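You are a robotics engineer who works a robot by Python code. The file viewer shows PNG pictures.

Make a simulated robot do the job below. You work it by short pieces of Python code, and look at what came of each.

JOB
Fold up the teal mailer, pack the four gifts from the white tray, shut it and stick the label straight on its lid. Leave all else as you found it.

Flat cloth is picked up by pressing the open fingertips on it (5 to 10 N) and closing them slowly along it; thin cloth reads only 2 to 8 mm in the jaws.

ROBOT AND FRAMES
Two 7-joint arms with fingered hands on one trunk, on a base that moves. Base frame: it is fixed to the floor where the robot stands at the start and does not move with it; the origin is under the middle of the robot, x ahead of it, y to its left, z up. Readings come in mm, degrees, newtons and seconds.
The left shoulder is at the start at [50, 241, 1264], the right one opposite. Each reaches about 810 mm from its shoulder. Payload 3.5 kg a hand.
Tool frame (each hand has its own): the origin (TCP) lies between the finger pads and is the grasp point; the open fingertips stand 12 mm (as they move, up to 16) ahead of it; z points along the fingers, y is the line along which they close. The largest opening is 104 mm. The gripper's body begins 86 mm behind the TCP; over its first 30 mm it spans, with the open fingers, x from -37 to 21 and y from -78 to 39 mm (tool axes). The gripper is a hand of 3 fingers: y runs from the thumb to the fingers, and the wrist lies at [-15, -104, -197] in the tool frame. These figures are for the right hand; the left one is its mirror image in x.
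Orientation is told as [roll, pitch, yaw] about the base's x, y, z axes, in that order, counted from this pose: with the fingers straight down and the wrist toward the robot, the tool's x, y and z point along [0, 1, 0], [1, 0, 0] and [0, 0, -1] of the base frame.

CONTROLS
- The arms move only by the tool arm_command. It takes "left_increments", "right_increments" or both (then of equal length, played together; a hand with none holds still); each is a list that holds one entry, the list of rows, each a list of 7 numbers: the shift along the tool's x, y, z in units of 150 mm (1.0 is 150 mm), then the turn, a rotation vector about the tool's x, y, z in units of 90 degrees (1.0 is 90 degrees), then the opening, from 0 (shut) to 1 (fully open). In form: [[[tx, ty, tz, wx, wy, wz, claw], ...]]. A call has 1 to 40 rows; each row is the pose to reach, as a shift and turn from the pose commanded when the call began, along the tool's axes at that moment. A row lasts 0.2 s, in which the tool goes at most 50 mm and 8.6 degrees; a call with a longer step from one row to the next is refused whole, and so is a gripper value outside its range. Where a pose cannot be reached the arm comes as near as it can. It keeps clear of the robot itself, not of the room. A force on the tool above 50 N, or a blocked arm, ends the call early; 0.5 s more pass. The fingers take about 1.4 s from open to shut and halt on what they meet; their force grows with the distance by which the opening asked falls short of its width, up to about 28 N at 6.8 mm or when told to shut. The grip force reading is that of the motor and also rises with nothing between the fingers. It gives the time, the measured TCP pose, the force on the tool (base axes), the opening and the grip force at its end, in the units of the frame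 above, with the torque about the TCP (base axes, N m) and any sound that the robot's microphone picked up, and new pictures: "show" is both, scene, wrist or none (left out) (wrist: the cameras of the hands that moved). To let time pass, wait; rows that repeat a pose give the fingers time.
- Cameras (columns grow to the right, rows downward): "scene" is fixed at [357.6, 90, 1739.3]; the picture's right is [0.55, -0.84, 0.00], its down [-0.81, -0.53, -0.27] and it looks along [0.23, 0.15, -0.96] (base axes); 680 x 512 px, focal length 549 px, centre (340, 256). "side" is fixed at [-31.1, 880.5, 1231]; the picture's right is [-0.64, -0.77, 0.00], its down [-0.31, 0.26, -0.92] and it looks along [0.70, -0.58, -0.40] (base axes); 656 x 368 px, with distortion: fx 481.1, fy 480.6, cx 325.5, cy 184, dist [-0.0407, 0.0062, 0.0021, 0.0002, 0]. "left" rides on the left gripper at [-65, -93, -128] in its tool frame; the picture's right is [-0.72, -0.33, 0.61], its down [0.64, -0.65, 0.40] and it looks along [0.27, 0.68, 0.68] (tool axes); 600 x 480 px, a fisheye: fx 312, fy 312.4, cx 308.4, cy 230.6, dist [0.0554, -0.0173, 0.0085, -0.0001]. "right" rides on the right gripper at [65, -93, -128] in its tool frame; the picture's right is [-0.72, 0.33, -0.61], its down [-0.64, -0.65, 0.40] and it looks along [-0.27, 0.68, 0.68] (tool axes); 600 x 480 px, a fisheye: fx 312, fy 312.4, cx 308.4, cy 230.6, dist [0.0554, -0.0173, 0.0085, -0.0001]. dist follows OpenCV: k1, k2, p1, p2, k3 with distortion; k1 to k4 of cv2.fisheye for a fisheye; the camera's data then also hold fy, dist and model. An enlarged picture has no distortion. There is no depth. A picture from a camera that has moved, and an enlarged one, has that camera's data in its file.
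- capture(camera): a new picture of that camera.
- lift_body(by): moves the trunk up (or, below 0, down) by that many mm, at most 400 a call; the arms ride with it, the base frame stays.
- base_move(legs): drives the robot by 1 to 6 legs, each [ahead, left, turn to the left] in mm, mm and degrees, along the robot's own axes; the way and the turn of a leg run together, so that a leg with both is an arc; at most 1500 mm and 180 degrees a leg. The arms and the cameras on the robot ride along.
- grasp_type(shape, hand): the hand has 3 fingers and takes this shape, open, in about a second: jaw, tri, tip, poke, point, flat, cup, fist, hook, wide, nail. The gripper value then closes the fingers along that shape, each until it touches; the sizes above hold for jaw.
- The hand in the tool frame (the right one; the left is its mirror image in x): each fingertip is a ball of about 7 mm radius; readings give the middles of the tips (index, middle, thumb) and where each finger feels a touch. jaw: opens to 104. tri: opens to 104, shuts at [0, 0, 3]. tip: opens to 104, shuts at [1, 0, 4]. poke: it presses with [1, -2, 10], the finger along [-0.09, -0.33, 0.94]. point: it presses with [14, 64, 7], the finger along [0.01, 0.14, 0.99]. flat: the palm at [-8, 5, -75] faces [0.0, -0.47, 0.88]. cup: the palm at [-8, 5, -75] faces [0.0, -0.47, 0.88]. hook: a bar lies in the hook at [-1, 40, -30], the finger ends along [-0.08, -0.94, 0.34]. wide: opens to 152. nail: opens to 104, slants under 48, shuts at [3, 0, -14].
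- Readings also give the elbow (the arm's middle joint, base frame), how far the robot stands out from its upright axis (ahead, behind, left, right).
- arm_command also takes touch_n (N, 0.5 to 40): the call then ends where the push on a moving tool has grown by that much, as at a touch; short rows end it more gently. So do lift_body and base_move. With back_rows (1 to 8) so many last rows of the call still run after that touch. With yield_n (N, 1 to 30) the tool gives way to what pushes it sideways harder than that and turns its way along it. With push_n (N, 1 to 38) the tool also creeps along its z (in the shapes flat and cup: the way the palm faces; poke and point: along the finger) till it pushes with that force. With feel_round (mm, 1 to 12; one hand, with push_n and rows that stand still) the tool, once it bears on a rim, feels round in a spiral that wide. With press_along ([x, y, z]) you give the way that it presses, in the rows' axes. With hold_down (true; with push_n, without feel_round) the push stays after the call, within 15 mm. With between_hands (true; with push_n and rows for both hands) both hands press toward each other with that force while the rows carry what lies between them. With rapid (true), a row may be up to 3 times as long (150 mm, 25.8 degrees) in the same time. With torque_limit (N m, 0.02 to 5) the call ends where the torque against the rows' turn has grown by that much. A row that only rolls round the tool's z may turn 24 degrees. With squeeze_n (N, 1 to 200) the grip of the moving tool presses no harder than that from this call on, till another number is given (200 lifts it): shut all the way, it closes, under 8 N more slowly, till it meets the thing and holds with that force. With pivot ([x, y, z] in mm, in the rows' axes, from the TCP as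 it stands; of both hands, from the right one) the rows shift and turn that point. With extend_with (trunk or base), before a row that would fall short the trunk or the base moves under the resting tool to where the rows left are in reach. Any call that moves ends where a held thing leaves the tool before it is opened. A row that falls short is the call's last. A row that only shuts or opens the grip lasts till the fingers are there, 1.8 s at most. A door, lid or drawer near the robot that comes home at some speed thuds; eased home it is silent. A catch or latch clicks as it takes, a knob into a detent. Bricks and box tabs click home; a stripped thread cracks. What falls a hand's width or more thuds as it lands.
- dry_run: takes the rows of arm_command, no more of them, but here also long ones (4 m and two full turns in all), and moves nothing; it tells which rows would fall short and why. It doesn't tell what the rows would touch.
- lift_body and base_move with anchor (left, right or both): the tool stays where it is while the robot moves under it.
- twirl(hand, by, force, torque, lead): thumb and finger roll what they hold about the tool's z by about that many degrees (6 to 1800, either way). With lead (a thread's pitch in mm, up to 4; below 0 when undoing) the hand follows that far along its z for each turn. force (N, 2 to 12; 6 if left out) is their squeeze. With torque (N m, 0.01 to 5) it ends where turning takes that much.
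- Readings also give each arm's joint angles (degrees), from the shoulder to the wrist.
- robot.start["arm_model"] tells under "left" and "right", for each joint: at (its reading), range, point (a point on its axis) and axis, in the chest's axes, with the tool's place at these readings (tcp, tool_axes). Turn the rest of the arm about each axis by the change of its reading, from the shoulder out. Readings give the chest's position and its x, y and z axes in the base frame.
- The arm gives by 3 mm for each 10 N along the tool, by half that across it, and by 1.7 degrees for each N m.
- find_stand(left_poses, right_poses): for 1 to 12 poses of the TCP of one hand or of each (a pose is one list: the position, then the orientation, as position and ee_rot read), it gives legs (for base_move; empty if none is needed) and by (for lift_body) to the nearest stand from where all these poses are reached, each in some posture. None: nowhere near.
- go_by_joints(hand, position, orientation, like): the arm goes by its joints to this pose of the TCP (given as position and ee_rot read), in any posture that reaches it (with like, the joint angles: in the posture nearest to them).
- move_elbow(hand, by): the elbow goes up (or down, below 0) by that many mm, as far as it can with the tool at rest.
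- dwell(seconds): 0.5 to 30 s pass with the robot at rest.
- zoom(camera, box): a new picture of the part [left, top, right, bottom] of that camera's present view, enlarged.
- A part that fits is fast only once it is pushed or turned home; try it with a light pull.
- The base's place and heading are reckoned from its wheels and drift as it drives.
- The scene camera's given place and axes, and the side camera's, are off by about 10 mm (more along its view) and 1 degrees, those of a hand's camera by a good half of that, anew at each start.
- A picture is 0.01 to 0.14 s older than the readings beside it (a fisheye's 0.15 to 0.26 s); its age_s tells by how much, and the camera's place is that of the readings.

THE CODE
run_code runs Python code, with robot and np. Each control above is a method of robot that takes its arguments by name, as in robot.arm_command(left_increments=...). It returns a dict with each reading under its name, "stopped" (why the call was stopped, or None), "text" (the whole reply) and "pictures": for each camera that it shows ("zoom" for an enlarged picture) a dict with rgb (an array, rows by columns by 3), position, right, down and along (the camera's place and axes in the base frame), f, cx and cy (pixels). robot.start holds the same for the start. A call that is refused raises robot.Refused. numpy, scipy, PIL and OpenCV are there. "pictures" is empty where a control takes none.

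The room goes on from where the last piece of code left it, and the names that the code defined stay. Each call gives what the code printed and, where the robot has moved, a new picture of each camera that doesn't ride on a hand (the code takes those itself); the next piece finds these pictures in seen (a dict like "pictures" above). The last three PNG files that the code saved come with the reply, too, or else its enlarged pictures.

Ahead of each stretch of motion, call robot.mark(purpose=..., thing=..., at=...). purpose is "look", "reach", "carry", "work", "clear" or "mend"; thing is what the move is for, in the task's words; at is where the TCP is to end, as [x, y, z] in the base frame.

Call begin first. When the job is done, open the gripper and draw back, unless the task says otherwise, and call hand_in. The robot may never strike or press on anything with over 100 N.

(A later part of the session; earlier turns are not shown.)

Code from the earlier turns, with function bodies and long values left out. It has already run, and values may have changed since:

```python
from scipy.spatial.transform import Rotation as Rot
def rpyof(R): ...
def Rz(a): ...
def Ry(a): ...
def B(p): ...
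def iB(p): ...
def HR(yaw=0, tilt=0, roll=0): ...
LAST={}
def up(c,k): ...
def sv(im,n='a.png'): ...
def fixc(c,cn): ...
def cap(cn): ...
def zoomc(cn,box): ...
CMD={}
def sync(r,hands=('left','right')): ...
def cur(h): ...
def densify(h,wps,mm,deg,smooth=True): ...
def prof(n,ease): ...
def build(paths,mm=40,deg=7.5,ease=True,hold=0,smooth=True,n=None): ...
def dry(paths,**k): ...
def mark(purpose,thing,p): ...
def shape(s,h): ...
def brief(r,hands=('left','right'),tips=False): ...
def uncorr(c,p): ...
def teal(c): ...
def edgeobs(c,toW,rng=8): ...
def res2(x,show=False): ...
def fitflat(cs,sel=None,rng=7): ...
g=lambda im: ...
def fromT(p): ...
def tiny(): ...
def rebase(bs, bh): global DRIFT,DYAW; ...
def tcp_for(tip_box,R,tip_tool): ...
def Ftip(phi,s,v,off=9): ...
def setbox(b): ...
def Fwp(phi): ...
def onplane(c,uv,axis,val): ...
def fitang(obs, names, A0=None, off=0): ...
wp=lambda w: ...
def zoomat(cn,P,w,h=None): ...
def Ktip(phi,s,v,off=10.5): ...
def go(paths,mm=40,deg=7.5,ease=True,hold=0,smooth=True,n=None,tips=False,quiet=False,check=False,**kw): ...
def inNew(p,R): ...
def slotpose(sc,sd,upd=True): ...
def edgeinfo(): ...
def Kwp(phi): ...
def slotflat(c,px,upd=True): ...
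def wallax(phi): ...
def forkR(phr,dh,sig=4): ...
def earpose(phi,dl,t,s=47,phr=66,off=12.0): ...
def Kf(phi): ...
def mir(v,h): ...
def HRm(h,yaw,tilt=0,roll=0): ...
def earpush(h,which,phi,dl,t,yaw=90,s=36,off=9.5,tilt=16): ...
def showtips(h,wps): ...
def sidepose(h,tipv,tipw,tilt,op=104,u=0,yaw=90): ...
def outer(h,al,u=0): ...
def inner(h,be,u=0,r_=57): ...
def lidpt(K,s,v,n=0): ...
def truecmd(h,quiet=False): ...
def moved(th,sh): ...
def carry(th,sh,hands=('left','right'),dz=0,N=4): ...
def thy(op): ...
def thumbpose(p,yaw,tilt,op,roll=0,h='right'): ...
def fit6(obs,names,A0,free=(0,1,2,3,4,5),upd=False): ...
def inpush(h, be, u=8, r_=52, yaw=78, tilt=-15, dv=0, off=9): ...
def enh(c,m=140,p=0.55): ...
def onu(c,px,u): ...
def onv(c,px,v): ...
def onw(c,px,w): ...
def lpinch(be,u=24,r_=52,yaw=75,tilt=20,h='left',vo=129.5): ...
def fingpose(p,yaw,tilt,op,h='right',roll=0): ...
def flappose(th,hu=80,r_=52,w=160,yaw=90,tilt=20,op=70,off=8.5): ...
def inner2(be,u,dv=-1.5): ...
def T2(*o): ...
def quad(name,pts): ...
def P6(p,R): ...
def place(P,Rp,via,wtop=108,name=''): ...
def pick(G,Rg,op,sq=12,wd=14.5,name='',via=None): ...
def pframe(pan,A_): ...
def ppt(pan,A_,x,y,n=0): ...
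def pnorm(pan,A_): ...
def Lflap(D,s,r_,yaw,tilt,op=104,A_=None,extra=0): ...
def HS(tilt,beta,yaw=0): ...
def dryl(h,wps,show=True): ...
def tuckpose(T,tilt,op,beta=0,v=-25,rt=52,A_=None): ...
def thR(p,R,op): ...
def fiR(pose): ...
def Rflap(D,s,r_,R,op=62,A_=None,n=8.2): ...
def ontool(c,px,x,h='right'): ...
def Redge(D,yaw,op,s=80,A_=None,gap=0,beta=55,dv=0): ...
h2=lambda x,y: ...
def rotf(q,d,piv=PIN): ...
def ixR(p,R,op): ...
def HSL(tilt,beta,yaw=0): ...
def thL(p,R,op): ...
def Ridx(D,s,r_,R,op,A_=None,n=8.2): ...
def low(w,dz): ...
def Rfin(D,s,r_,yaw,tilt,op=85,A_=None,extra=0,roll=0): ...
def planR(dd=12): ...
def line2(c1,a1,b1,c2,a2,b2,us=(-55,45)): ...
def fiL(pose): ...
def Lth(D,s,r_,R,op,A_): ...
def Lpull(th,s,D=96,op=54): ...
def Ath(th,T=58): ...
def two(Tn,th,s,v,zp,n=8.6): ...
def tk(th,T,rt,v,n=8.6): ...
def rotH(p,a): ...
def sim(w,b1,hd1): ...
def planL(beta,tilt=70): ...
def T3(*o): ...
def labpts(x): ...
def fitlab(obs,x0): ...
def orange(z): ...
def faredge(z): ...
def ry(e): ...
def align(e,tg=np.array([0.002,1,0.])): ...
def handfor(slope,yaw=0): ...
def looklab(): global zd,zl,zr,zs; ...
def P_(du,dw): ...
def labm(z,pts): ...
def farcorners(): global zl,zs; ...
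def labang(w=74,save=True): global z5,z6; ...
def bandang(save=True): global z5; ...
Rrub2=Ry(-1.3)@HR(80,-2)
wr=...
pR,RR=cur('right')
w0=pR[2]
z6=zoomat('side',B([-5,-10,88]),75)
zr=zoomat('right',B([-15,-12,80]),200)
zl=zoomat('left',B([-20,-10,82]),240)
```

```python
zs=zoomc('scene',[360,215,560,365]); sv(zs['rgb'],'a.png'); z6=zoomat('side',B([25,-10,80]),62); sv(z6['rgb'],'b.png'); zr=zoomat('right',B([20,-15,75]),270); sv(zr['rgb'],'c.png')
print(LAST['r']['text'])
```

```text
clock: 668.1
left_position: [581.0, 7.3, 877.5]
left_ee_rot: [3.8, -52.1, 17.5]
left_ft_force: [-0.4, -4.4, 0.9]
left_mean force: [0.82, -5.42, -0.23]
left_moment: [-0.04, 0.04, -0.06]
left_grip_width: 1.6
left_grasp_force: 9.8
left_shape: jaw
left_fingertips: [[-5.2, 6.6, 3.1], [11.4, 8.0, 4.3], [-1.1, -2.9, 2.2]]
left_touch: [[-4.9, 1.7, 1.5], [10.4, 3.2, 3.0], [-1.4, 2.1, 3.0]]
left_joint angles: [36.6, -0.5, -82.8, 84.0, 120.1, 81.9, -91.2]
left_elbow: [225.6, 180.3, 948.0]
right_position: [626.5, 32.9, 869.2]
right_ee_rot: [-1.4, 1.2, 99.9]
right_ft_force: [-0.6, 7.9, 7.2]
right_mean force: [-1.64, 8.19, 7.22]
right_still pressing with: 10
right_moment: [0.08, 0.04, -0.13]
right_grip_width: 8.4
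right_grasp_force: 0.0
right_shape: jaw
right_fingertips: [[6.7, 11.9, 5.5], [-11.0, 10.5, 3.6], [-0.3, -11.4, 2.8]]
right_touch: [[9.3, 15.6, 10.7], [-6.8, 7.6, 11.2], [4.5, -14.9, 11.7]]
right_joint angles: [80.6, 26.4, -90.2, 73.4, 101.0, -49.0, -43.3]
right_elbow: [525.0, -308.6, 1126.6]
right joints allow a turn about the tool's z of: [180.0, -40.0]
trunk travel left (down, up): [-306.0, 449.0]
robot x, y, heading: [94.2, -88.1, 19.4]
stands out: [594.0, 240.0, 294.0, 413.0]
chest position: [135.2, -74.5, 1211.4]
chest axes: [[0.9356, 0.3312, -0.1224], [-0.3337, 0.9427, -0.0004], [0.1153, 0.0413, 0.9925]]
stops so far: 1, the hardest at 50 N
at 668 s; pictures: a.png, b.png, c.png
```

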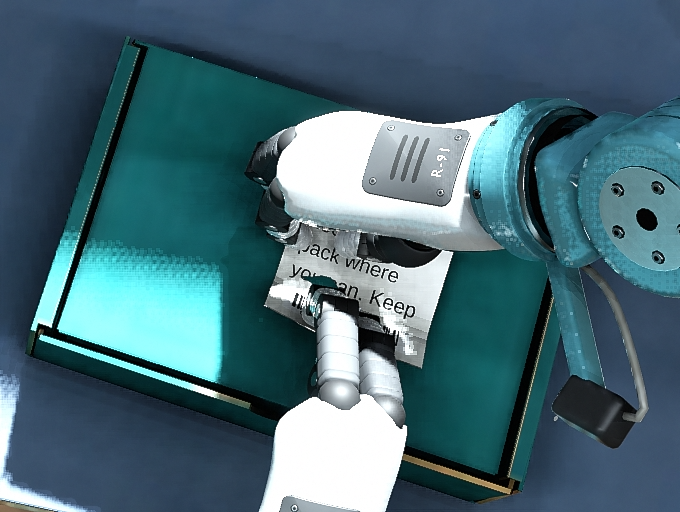

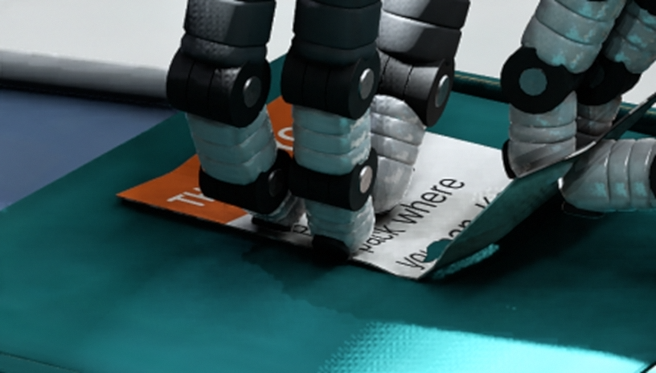

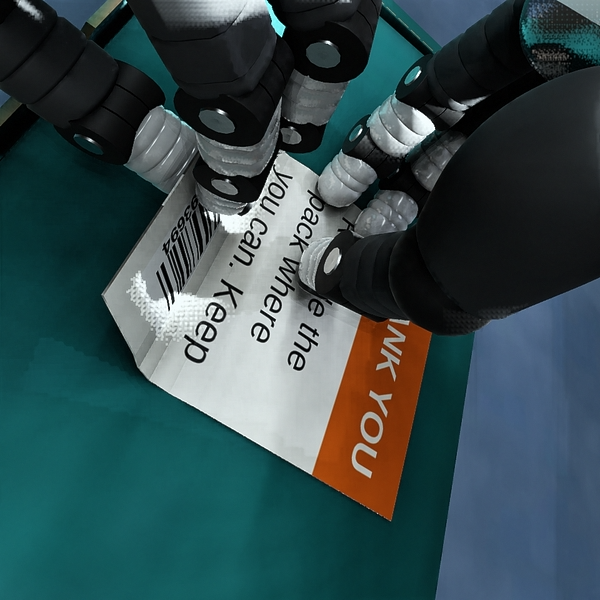

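```python
CMD['right']=truecmd('right'); pR,RR=cur('right')
p1=pR+np.array([0.5,8,1.0]); mark('mend','label (take the sideways load off)',p1)
r=go({'right':[(p1,RR,8)]},n=3,ease=False,hold=3,push_n=5,hold_down=True,tips=True)
zs=zoomc('scene',[360,215,560,365]); sv(zs['rgb'],'a.png'); z6=zoomat('side',B([15,-10,80]),70); sv(z6['rgb'],'b.png'); zr=zoomat('right',B([20,-15,75]),270); sv(zr['rgb'],'c.png')
```

```text
right 8 res 0.5 true cmd [ 20.3 -11.8  80.5] [-1.3  1.7 79.9]
t 669.8 stopped: None
  right box [20.9 -0.8 85. ] rpy [-1.6  1.8 79.8] F [1.3 1.5 4.8] M [ -77. -153.  -70.] w 6.4 g 0.0 q [ 81.  26. -91.  73. 100. -49. -42.] elb [-188. -284.  349.]
    tips [16.3  8.2 81.4] [33.7  6.2 82. ] [ 18.7 -12.2  82.7]
  extra {'left_mean force': [-1.21, -3.11, 1.63], 'left_touch': [[-4.8, 3.0, 2.4], [11.6, 3.5, 3.0], [-1.1, 2.3, 2.9]], 'right_mean force': [0.18, 2.87, 4.92], 'right_still pressing with': 5, 'right_touch': [[10.1, 10.5, 9.9], [-7.4, 6.3, 9.5], [3.9, -13.4, 12.3]], 'stops so far': '1, the hardest at 50 N'}
at 670 s; pictures: scene, side, a.png, b.png, c.png
```

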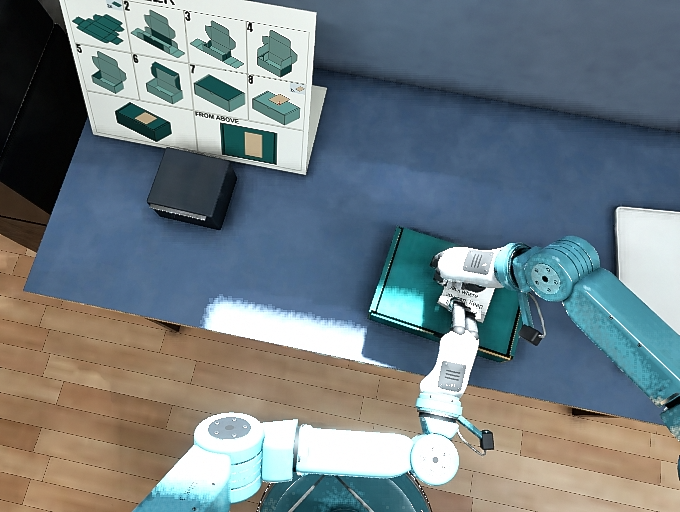

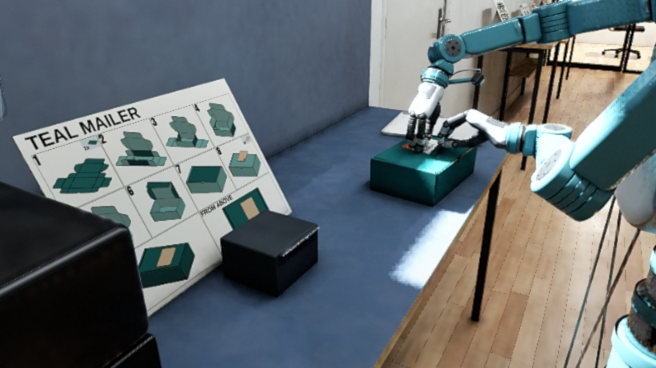

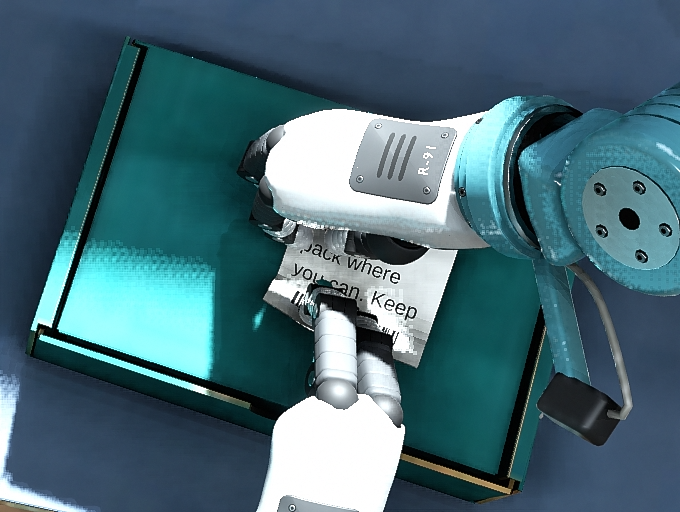

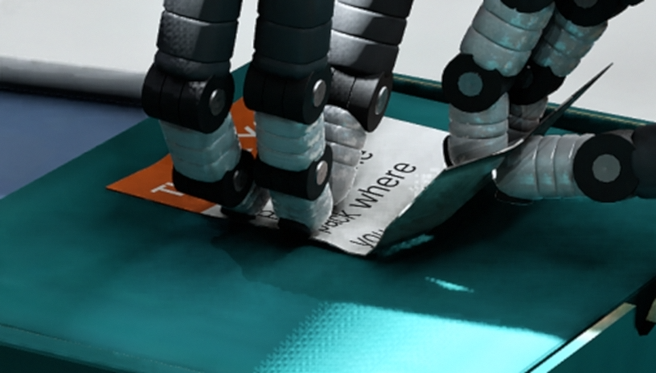

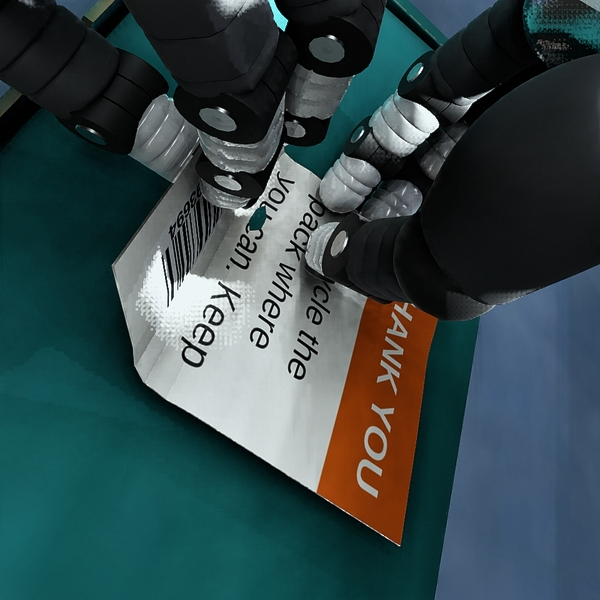

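```python
CMD['right']=truecmd('right'); pR,RR=cur('right')
p1=pR+np.array([2,6,14]); mark('mend','label (let it relax)',p1)
r=go({'right':[(pR+np.array([0,4,3]),RR,8),(p1,RR,8)]},mm=5,hold=2,tips=True)
zs=zoomc('scene',[360,215,560,365]); sv(zs['rgb'],'a.png'); z6=zoomat('side',B([15,-10,80]),70); sv(z6['rgb'],'b.png'); zr=zoomat('right',B([20,-20,75]),270); sv(zr['rgb'],'c.png')
```

```text
right 8 res 0.2 true cmd [20.7 -3.4 81.8] [-1.3  1.8 80. ]
t 671.6 stopped: None
  right box [22.   3.  97.1] rpy [-1.3  1.9 79.9] F [ 0.5 -0.4  0.2] M [ -7. -19.  10.] w 6.4 g 0.0 q [ 82.  25. -90.  74. 100. -50. -41.] elb [-182. -284.  350.]
    tips [17.5 15.2 92.6] [34.1 10.5 92.7] [20.4 -8.7 94.6]
  extra {'left_mean force': [-0.13, -0.13, 0.08], 'left_touch': [[-4.6, 2.8, 3.1], [10.9, 2.6, 2.6], [-1.4, 1.3, 1.8]], 'right_mean force': [-0.11, -0.47, 0.05], 'stops so far': '1, the hardest at 50 N'}
at 672 s; pictures: scene, side, a.png, b.png, c.png
```

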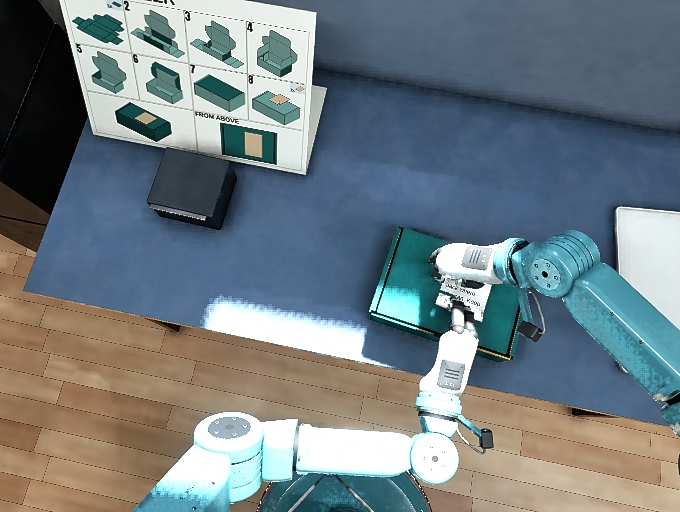

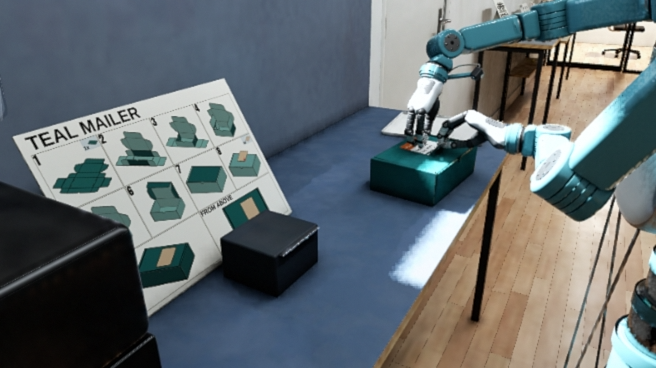

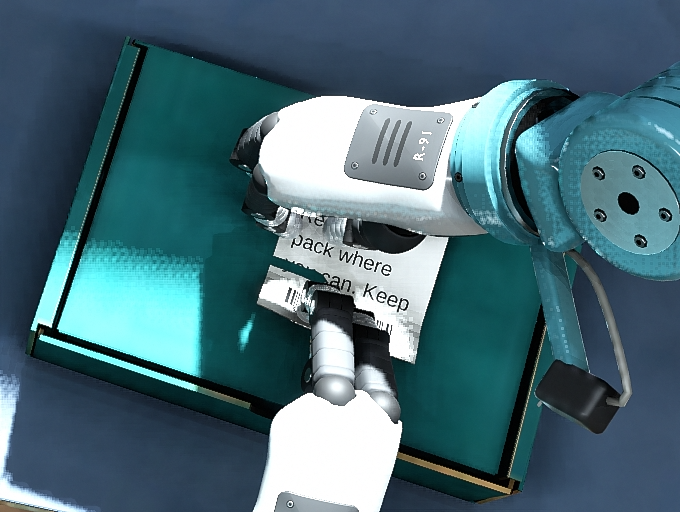

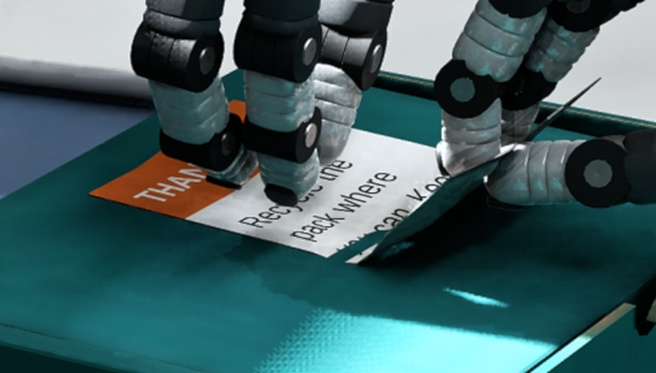

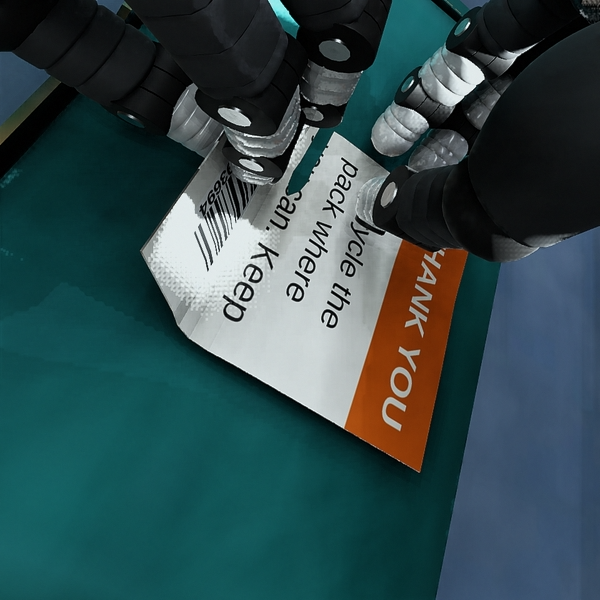

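```python
W=75
Qb=quad('box',[(zs,(128,37)),(zs,(35,327)),(zs,(523,486))])
W=74; quad('back',[(zs,(137,41)),(zs,(300,97))])
print('FL',onw(z6,(89,193),74.3).round(1),'left hinge',onw(z6,(330,258),72.6).round(1),onw(zs,(273,255),72.6).round(1),onw(zs,(281,228),73).round(1))
print('right edge',onw(zs,(447,238),75).round(1),onw(zs,(428,310),75).round(1))
print('right hinge',T3((zs,(426,316)),(zr,(190,338))),'NR',T3((zs,(415,365)),(zr,(141,252))),T3((zs,(415,365)),(z6,(601,78))))
print('FR on 74/78/82',[onw(zr,(421,473),w).round(1) for w in (74,78,82)])
zl=zoomat('left',B([10,-25,80]),260); sv(zl['rgb'],'a.png'); z7=zoomat('side',B([40,-50,78]),60); sv(z7['rgb'],'b.png'); z5=zoomc('scene',[420,260,510,328]); sv(z5['rgb'],'c.png')
```

```text
box [[99.6, 109.0], [-53.6, 124.0], [-76.6, -113.3]] sides [153.9, 238.4] dirs [174.4, -95.6]
back [[98.9, 104.2], [88.0, 20.0]] sides [84.9] dirs [-97.4]
FL [73.4  7.3 74.3] left hinge [ 5.5 18.7 72.6] [ 6.7 19.  72.6] [20.7 17.6 73. ]
right edge [ 32.9 -61.2  75. ] [ -4.  -57.6  75. ]
right hinge (array([-10.7, -54.7,  85. ]), [1.2, 1.2]) NR (array([-37. , -48.1, 110. ]), [1.9, 1.9]) (array([-38.1, -48.7, 106.5]), [0.2, 0.1])
FR on 74/78/82 [array([ 70.3, -64. ,  74. ]), array([ 66.9, -64.3,  78. ]), array([ 63.6, -64.6,  82. ])]
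at 672 s; pictures: a.png, b.png, c.png
```

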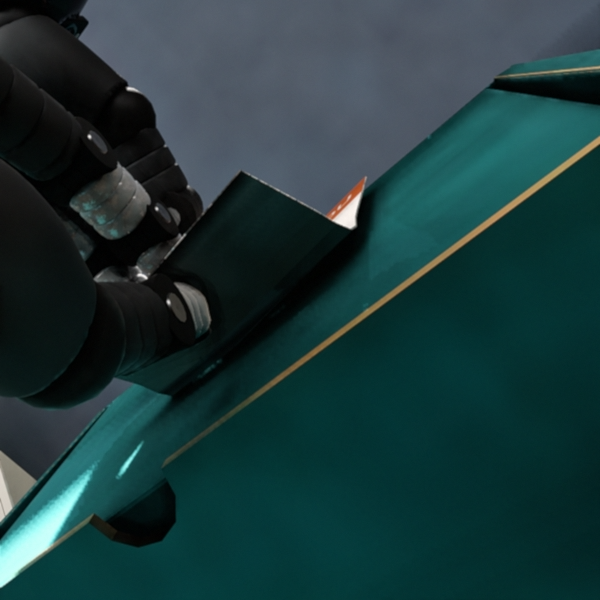

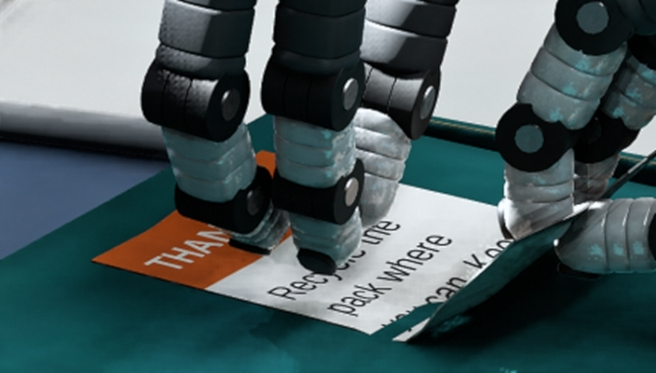

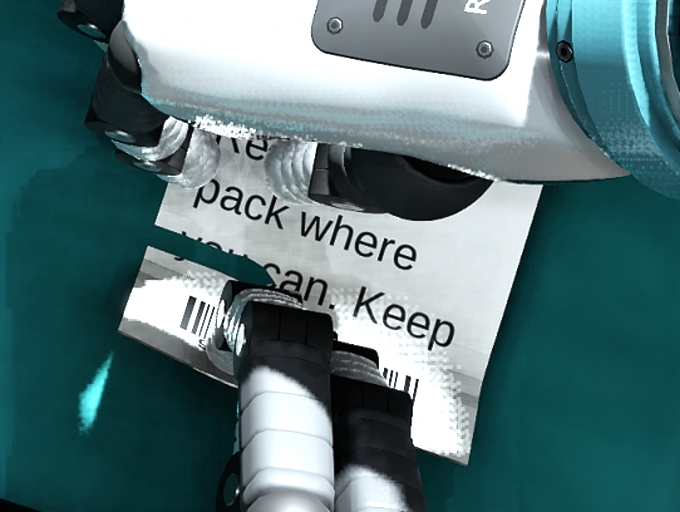

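```python
zA=zoomc('scene',[385,218,445,263]); zB=zoomc('scene',[360,290,420,335]); zC=zoomc('scene',[470,325,530,370])
sv(zA['rgb'],'a.png'); sv(zB['rgb'],'b.png'); sv(zC['rgb'],'c.png')
r=LAST['r']; print(iB(r['left_position']),cur('left')[0],rpyof(cur('left')[1]))
```

```text
[-28.4 -12.3  94.8] [-28.5 -11.9  95.4] [  4.1 -51.7  -2.8]
at 672 s; pictures: a.png, b.png, c.png
```

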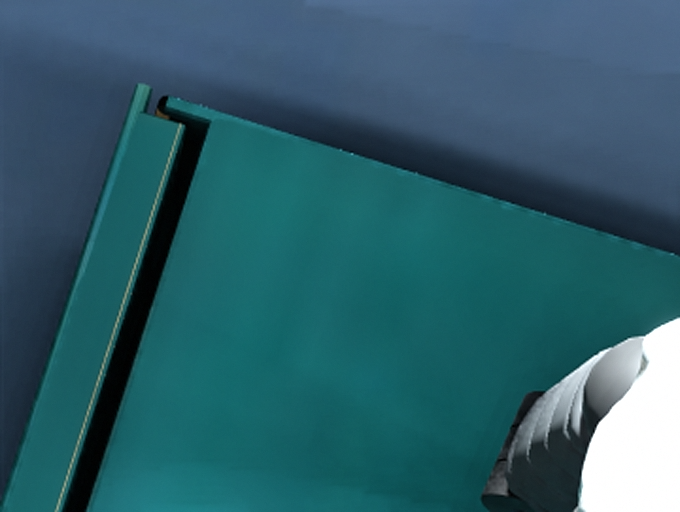

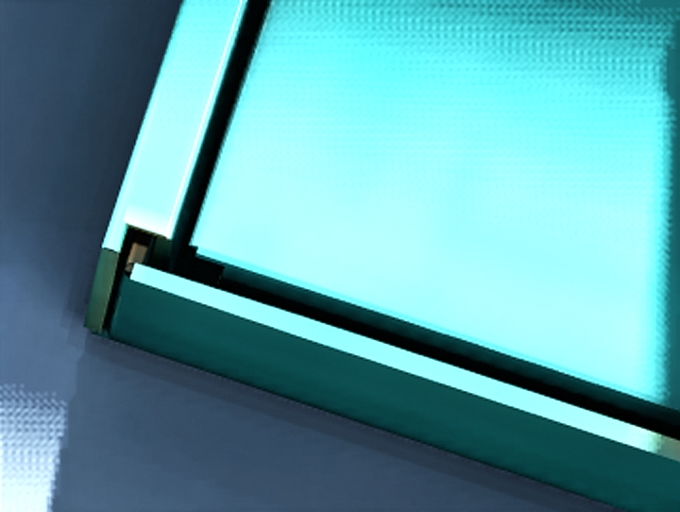

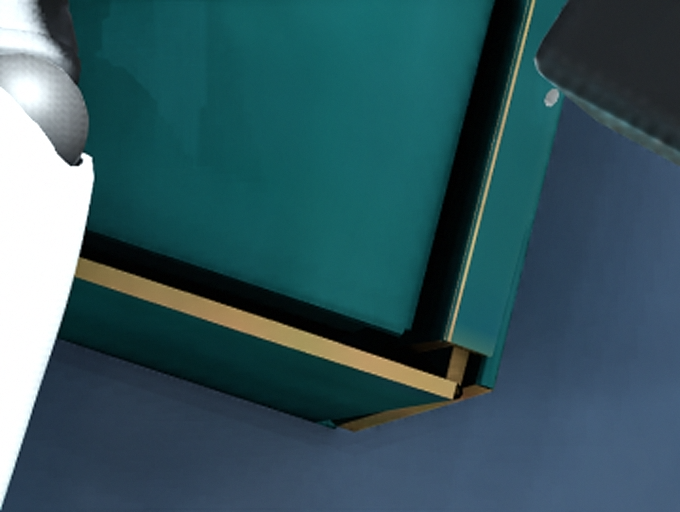

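```python
BL=onw(zA,(211,121),74); FLc=onw(zB,(197,245),70.5); FRc=onw(zC,(411,331),70.5); b1=onw(zA,(168,95),74); b2=onw(zA,(680,255),74)
print(BL.round(1),FLc.round(1),FRc.round(1),'left edge',np.degrees(np.arctan2(*(BL-FLc)[[1,0]])),'front',ry(FLc-FRc),'back',ry(b1-b2))
LC=(BL+FRc)/2; LY=-6.6; eu=Rz(LY)@np.array([1,0,0.]); ev=Rz(LY)@np.array([0,1,0.]); print(LC)
def lid(p): d=np.array(p,float)-LC; return np.array([d@eu,d@ev]).round(1)
print('left edge pts',lid(onw(z5,(155,228),72.6)),lid(onw(z5,(167,185),73)),lid(onw(z5,(147,246),72.4)),'FL',lid(onw(z7,(93,260),74.3)),lid(onw(z7,(372,334),72.6)))
print('right hinge',lid([-10.7,-54.7,85]),'TCP',lid([-28.4,-12.3,94.8]))
```

```text
[96.9 98.1 74. ] [-51.2 112.5  70.5] [ -73.1 -102.1   70.5] left edge -5.5277741262189215 front len 215.6 roll 0.0 yaw -5.8 back len 79.4 roll 0.0 yaw -5.7
[11.9 -2.  72.2]
left edge pts [-8.5 19.8] [ 1.5 20.1] [-12.8  20.2] FL [59.7 16.3] [-8.  19.1]
right hinge [-16.4 -55. ] TCP [-38.9 -14.9]
at 672 s; pictures: none, as the robot has not moved
```

```python
LY=-5.7; eu=Rz(LY)@np.array([1,0,0.]); ev=Rz(LY)@np.array([0,1,0.])
def L_(a,b,w): p=LC+a*eu+b*ev; p[2]=w; return p
pL,RL=cur('left'); p1=L_(-40,-17.3,94.6); print(p1); mark('mend','label (lay it flat again)',p1)
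r=go({'left':[(p1,Rz(-6)@RL,0)]},n=4,check=True,hold=2,tips=True,touch_n=5)
z5=zoomc('scene',[420,260,510,328]); sv(z5['rgb'],'a.png'); z6=zoomat('side',B([15,-15,80]),70); sv(z6['rgb'],'b.png'); zr=zoomat('right',B([20,-20,75]),270); sv(zr['rgb'],'c.png')
```

```text
[-29.6 -15.2  94.6]
t 673.0 stopped: None
  left box [-30.7 -14.5  93.9] rpy [  4.1 -52.   -8.5] F [-0.  -0.3  0.5] M [ 28. -10.   0.] w 1.0 g 9.5 q [ 37.   4. -84.  88. 121.  77. -91.] elb [-303.  293.  170.]
    tips [-23.3 -21.7  97. ] [-21.4  -4.1  98.1] [-31.3 -15.2  90.6]
  extra {'left_mean force': [-0.22, 0.01, 0.3], 'left_touch': [[-6.1, 3.5, 3.3], [10.9, 2.7, 3.1], [-1.3, 1.7, 1.5]], 'right_mean force': [0.51, -0.16, -0.08], 'stops so far': '1, the hardest at 50 N'}
at 673 s; pictures: scene, side, a.png, b.png, c.png
```

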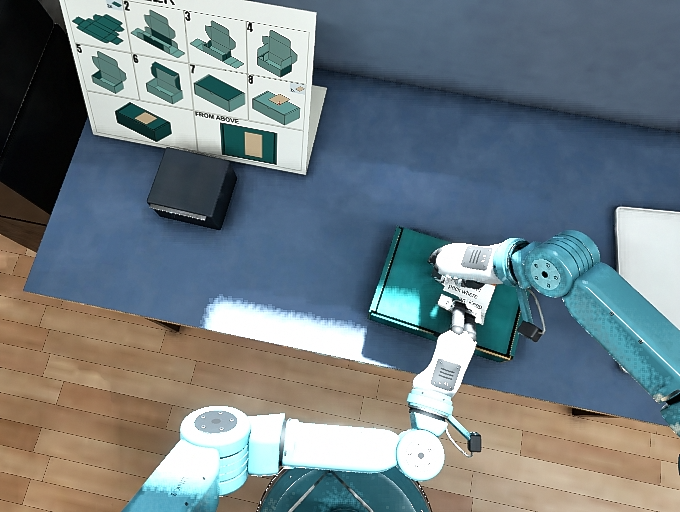

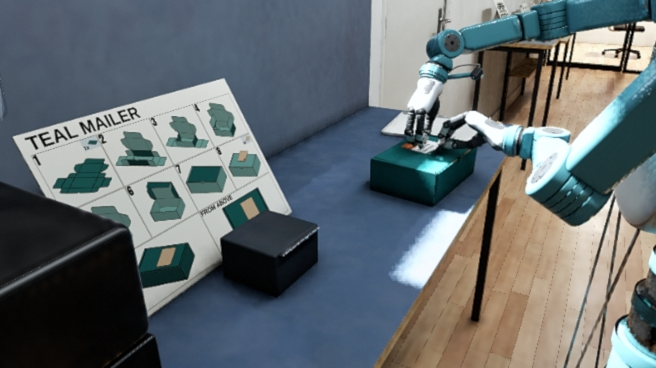

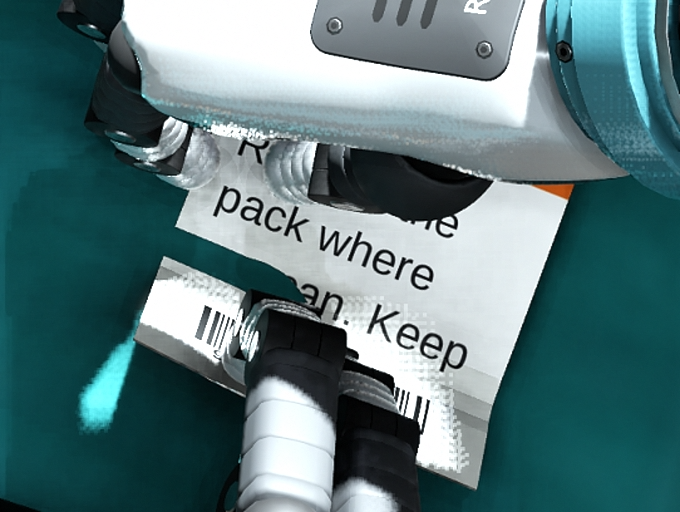

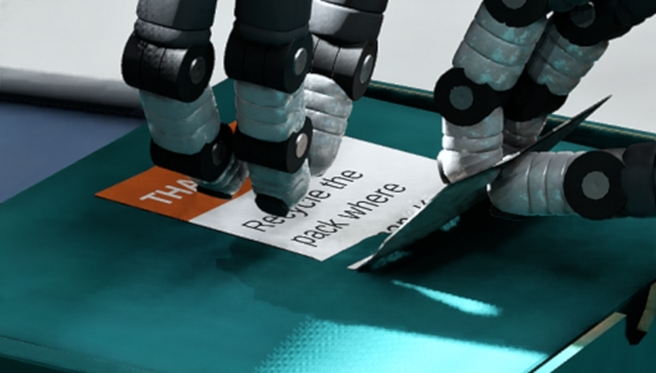

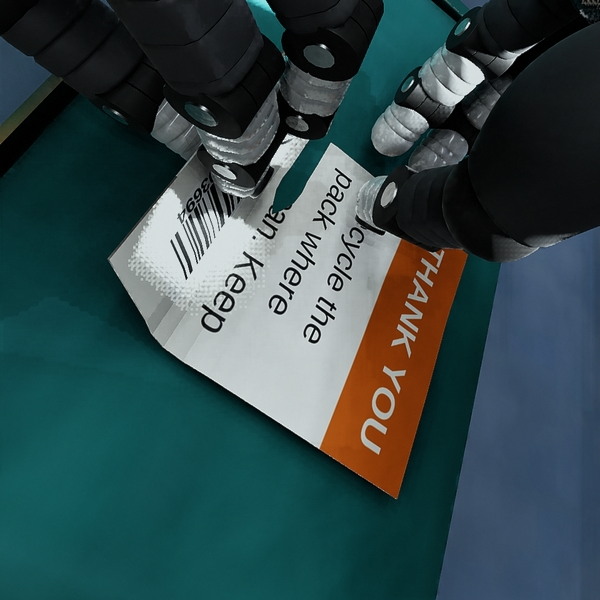

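```python
def lid3(p): d=np.array(p,float)-LC; return np.array([d@eu,d@ev,p[2]]).round(1)
def t3(*o): p,e=T3(*o); return lid3(p),e
print('NR',t3((z5,(477,490)),(z6,(611,96))),t3((z5,(477,490)),(zr,(108,260))))
print('NL',t3((z5,(134,341)),(z6,(445,185))))
print('hingeR',t3((z5,(494,402)),(zr,(160,344))),'hingeL',lid3(onw(z5,(163,257),72.6)),lid3(onw(z6,(358,269),72.6)))
print('left edge',lid3(onw(z5,(175,227),72.8)),lid3(onw(z5,(189,190),73)),'FL',lid3(onw(z6,(95,195),74.3)))
print('band R',t3((z5,(570,198)),(zr,(320,448))))
print('FR',[lid3(onw(zr,(398,499),w)) for w in (75,78,81)])
zl=zoomat('left',B([10,-25,80]),260); sv(zl['rgb'],'a.png'); print(LAST['r']['left_fingertips'])
```

```text
NR (array([-48.8, -54.8, 104.1]), [0.1, 0.1]) (array([-47.8, -54. , 107.3]), [1.6, 1.6])
NL (array([-39.5,  20.7, 100. ]), [0.7, 0.7])
hingeR (array([-24. , -57.9,  82.9]), [0.5, 0.5]) hingeL [-13.8  16.5  72.6] [-16.5  15.9  72.6]
left edge [-6.6 15.8 72.8] [ 2.3 15.2 73. ] FL [59.7  8.1 74.3]
band R (array([ 23.8, -62.3,  83.5]), [0.1, 0.1])
FR [array([ 57.4, -63.9,  75. ]), array([ 55. , -64.2,  78. ]), array([ 52.7, -64.5,  81. ])]
[[-6.3, 7.6, 4.3], [11.4, 8.0, 4.3], [-0.9, -2.9, 1.6]]
at 673 s; pictures: a.png
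```

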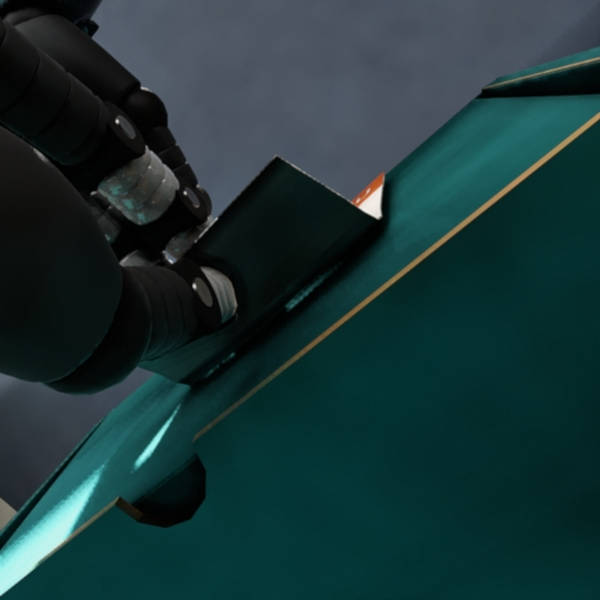

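```python
pL,RL=cur('left'); piv=L_(-20,-21,73.5)
Rc=Rz(5.7)@Rot.from_rotvec(np.radians(5)*eu).as_matrix()
p1=piv+Rc@(pL-piv)+1.0*ev; print(lid3(pL),lid3(p1)); mark('mend','label (lay it flat again)',p1)
r=go({'left':[(p1,Rc@RL,0)]},n=4,check=True,hold=2,tips=True,touch_n=5)
z5=zoomc('scene',[420,260,510,328]); sv(z5['rgb'],'a.png'); z6=zoomat('side',B([15,-15,80]),70); sv(z6['rgb'],'b.png'); zr=zoomat('right',B([20,-20,75]),270); sv(zr['rgb'],'c.png')
```

```text
[-40.  -17.3  94.6] [-40.1 -20.1  94.8]
t 674.4 stopped: None
  left box [-29.8 -18.2  94.8] rpy [ 12.  -51.5  -9. ] F [-0.9 -1.   0.5] M [ 0.  0. 30.] w 1.0 g 9.8 q [ 39.  -2. -86.  82. 123.  84. -95.] elb [-294.  260.  172.]
    tips [-21.7 -24.9  97.3] [-21.6  -7.3  99.9] [-31.  -18.1  91.9]
  extra {'left_mean force': [0.35, -0.44, -0.45], 'left_touch': [[-5.3, 2.3, 2.9], [11.4, 2.7, 2.6], [0.6, 2.4, 3.2]], 'right_mean force': [-0.1, 0.34, 0.1], 'stops so far': '1, the hardest at 50 N'}
at 674 s; pictures: scene, side, a.png, b.png, c.png
```

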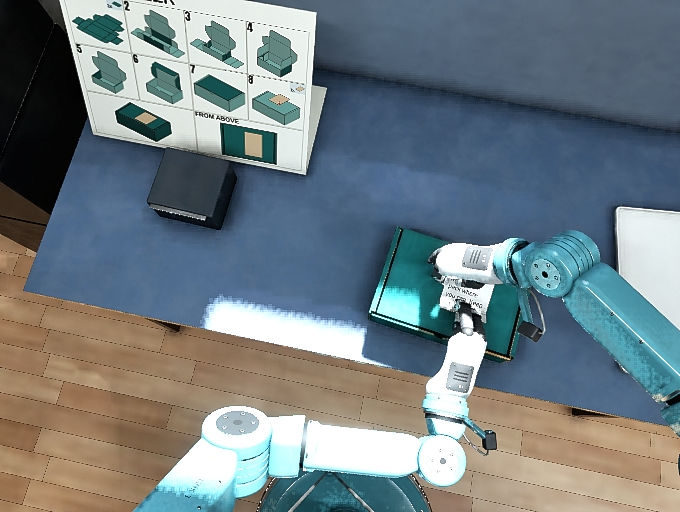

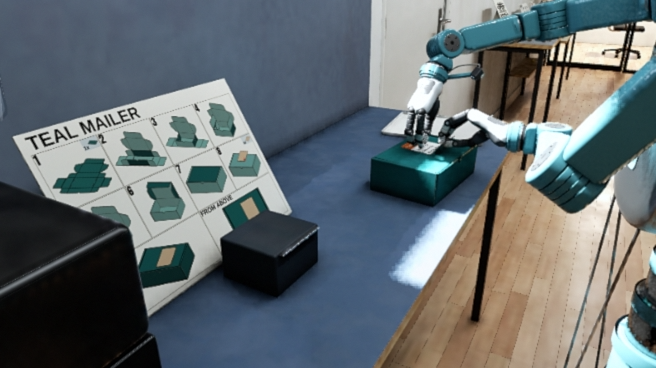

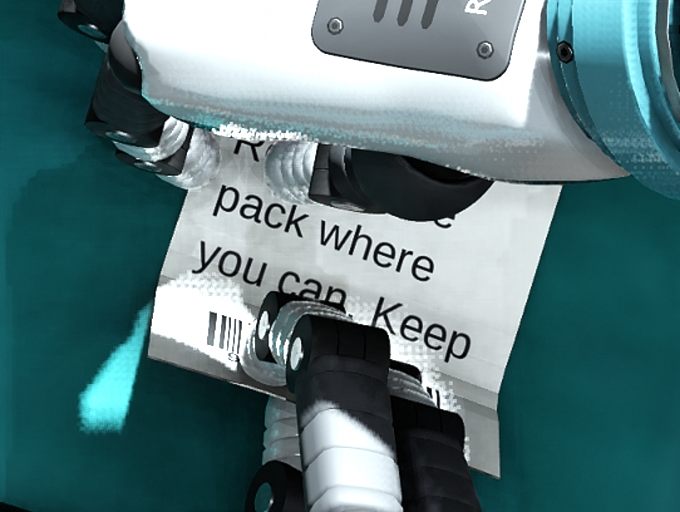

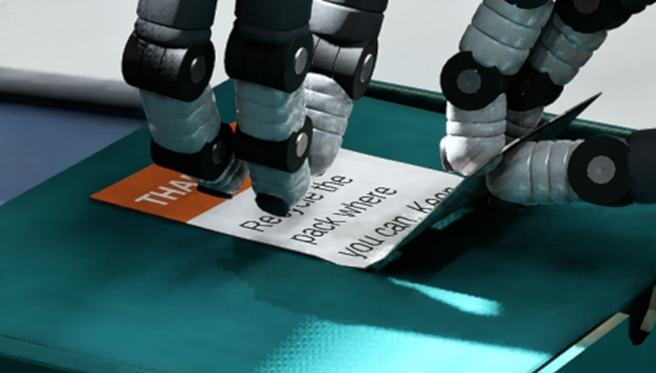

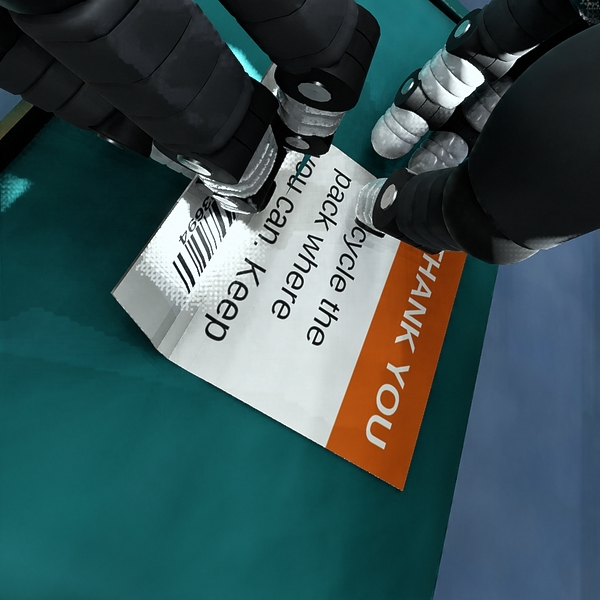

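```python
zA=zoomc('scene',[385,218,445,263]); zB=zoomc('scene',[360,290,420,335]); zC=zoomc('scene',[470,325,530,370])
sv(np.hstack([zA['rgb'][:300,:400],zB['rgb'][100:400,:400],zC['rgb'][200:500,200:600]]),'a.png')
def hd(a,b): return np.degrees(np.arctan2(b[1]-a[1],b[0]-a[0])).round(2)
a,b=onw(z5,(497,393),73),onw(z5,(562,186),73.9); print('right edge',hd(a,b),lid3(a),lid3(b))
a,b=onw(z5,(160,276),73),onw(z5,(187,190),73.4); print('left edge',hd(a,b),lid3(a),lid3(b))
a,b=onw(zr,(402,491),74.3),onw(zr,(465,252),74.3); c,d=onw(zr,(432,600),74),onw(zr,(498,264),74); e=onw(zr,(168,357),73)
print('right cam: far edge',hd(a,b)-90,'box back',hd(c,d)-90,'right edge',hd(e,a),'gap',(c-a)@eu,np.linalg.norm(a-e))
zr2=zoomat('right',B(L_(62,-25,74)),150); sv(zr2['rgb'],'b.png')
```

```text
right edge -7.93 [-20.  -59.9  73. ] [ 28.7 -61.8  73.9]
left edge -6.78 [-18.2  16.   73. ] [ 2.  15.6 73.4]
right cam: far edge -7.760000000000005 box back -6.409999999999997 right edge -8.46 gap 18.39164488829708 76.45016646661722
at 674 s; pictures: a.png, b.png
```

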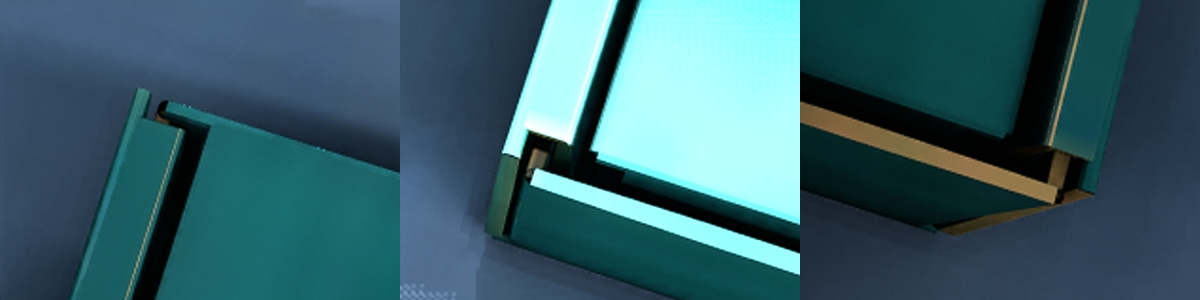

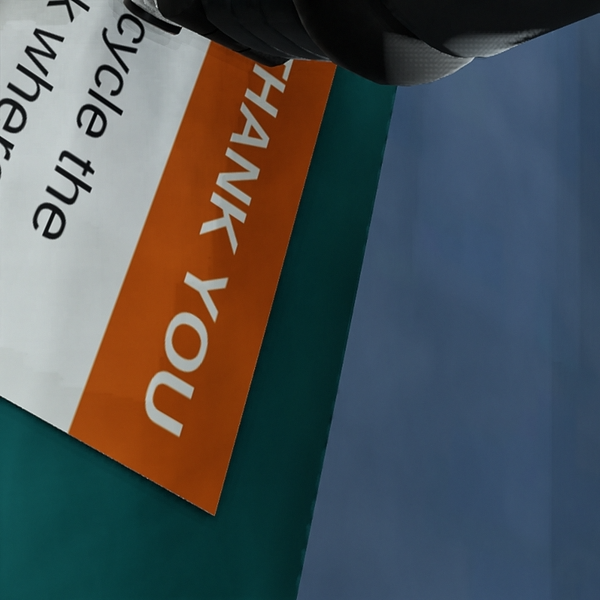

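```python
def rcam_angle(save=True):
    global zr2
    zr2=zoomat('right',B(L_(62,-25,74)),150); a=zr2['rgb'].astype(float)
    m=((a[...,0]>70)&(a[...,0]-a[...,2]>50)&(a[...,0]-a[...,1]>28))
    rows=np.nonzero(m.sum(1)>25)[0]; rr=rows[(rows>110)][:-12]; xs=np.array([m.shape[1]-1-np.argmax(m[i,::-1]) for i in rr]); k=np.polyfit(rr,xs,1)
    t=(a[...,2]-a[...,1]>12)&(a[...,2]>50); r2=np.arange(110,595,4); x2=np.array([np.argmax(t[i]) for i in r2]); k2=np.polyfit(r2,x2,1)
    for _ in range(3): ok=np.abs(x2-np.polyval(k2,r2))<2.5; k2=np.polyfit(r2[ok],x2[ok],1)
    A,Bq=[onw(zr2,(np.polyval(k,y),y),74.3) for y in (rr[-1],rr[0])]; C,D=[onw(zr2,(np.polyval(k2,y),y),74) for y in (590,110)]
    print('label %.2f box %.2f diff %.2f gap %.1f'%(hd(A,Bq)-90,hd(C,D)-90,hd(A,Bq)-hd(C,D),((C+D)/2-(A+Bq)/2)@eu),ok.sum(),len(r2))
    if save: sv(zr2['rgb'],'c.png')
rcam_angle()
pL,RL=cur('left'); piv=L_(-20,-21.5,73.5); Rc=Rz(2.5)
p1=piv+Rc@(pL-piv)-0.3*ev; mark('mend','label (square it to the lid)',p1)
r=go({'left':[(p1,Rc@RL,0)]},n=3,ease=False,check=True,hold=2,tips=True)
rcam_angle()
z5=zoomc('scene',[420,260,510,328]); sv(z5['rgb'],'a.png'); z6=zoomat('side',B([15,-15,80]),70); sv(z6['rgb'],'b.png')
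```

```text
label -8.29 box -6.46 diff -1.83 gap 17.8 122 122
t 675.5 stopped: None
  left box [-29.2 -20.   94.9] rpy [ 11.9 -51.4  -6.5] F [-0.   2.  -1.5] M [-20. -25. -10.] w 1.6 g 10.3 q [ 39.  -4. -85.  80. 122.  86. -95.] elb [-298.  253.  175.]
    tips [-20.8 -26.2  97.4] [-21.4  -8.7 100. ] [-30.3 -20.2  90.6]
  extra {'left_mean force': [0.26, 1.3, 0.23], 'left_touch': [[-5.0, 2.7, 3.3], [11.3, 2.8, 2.4], [-0.5, 2.1, 2.5]], 'right_mean force': [-0.02, 0.01, -0.18], 'stops so far': '1, the hardest at 50 N'}
label -8.23 box -6.43 diff -1.80 gap 17.8 122 122
at 676 s; pictures: scene, side, c.png, a.png, b.png
```

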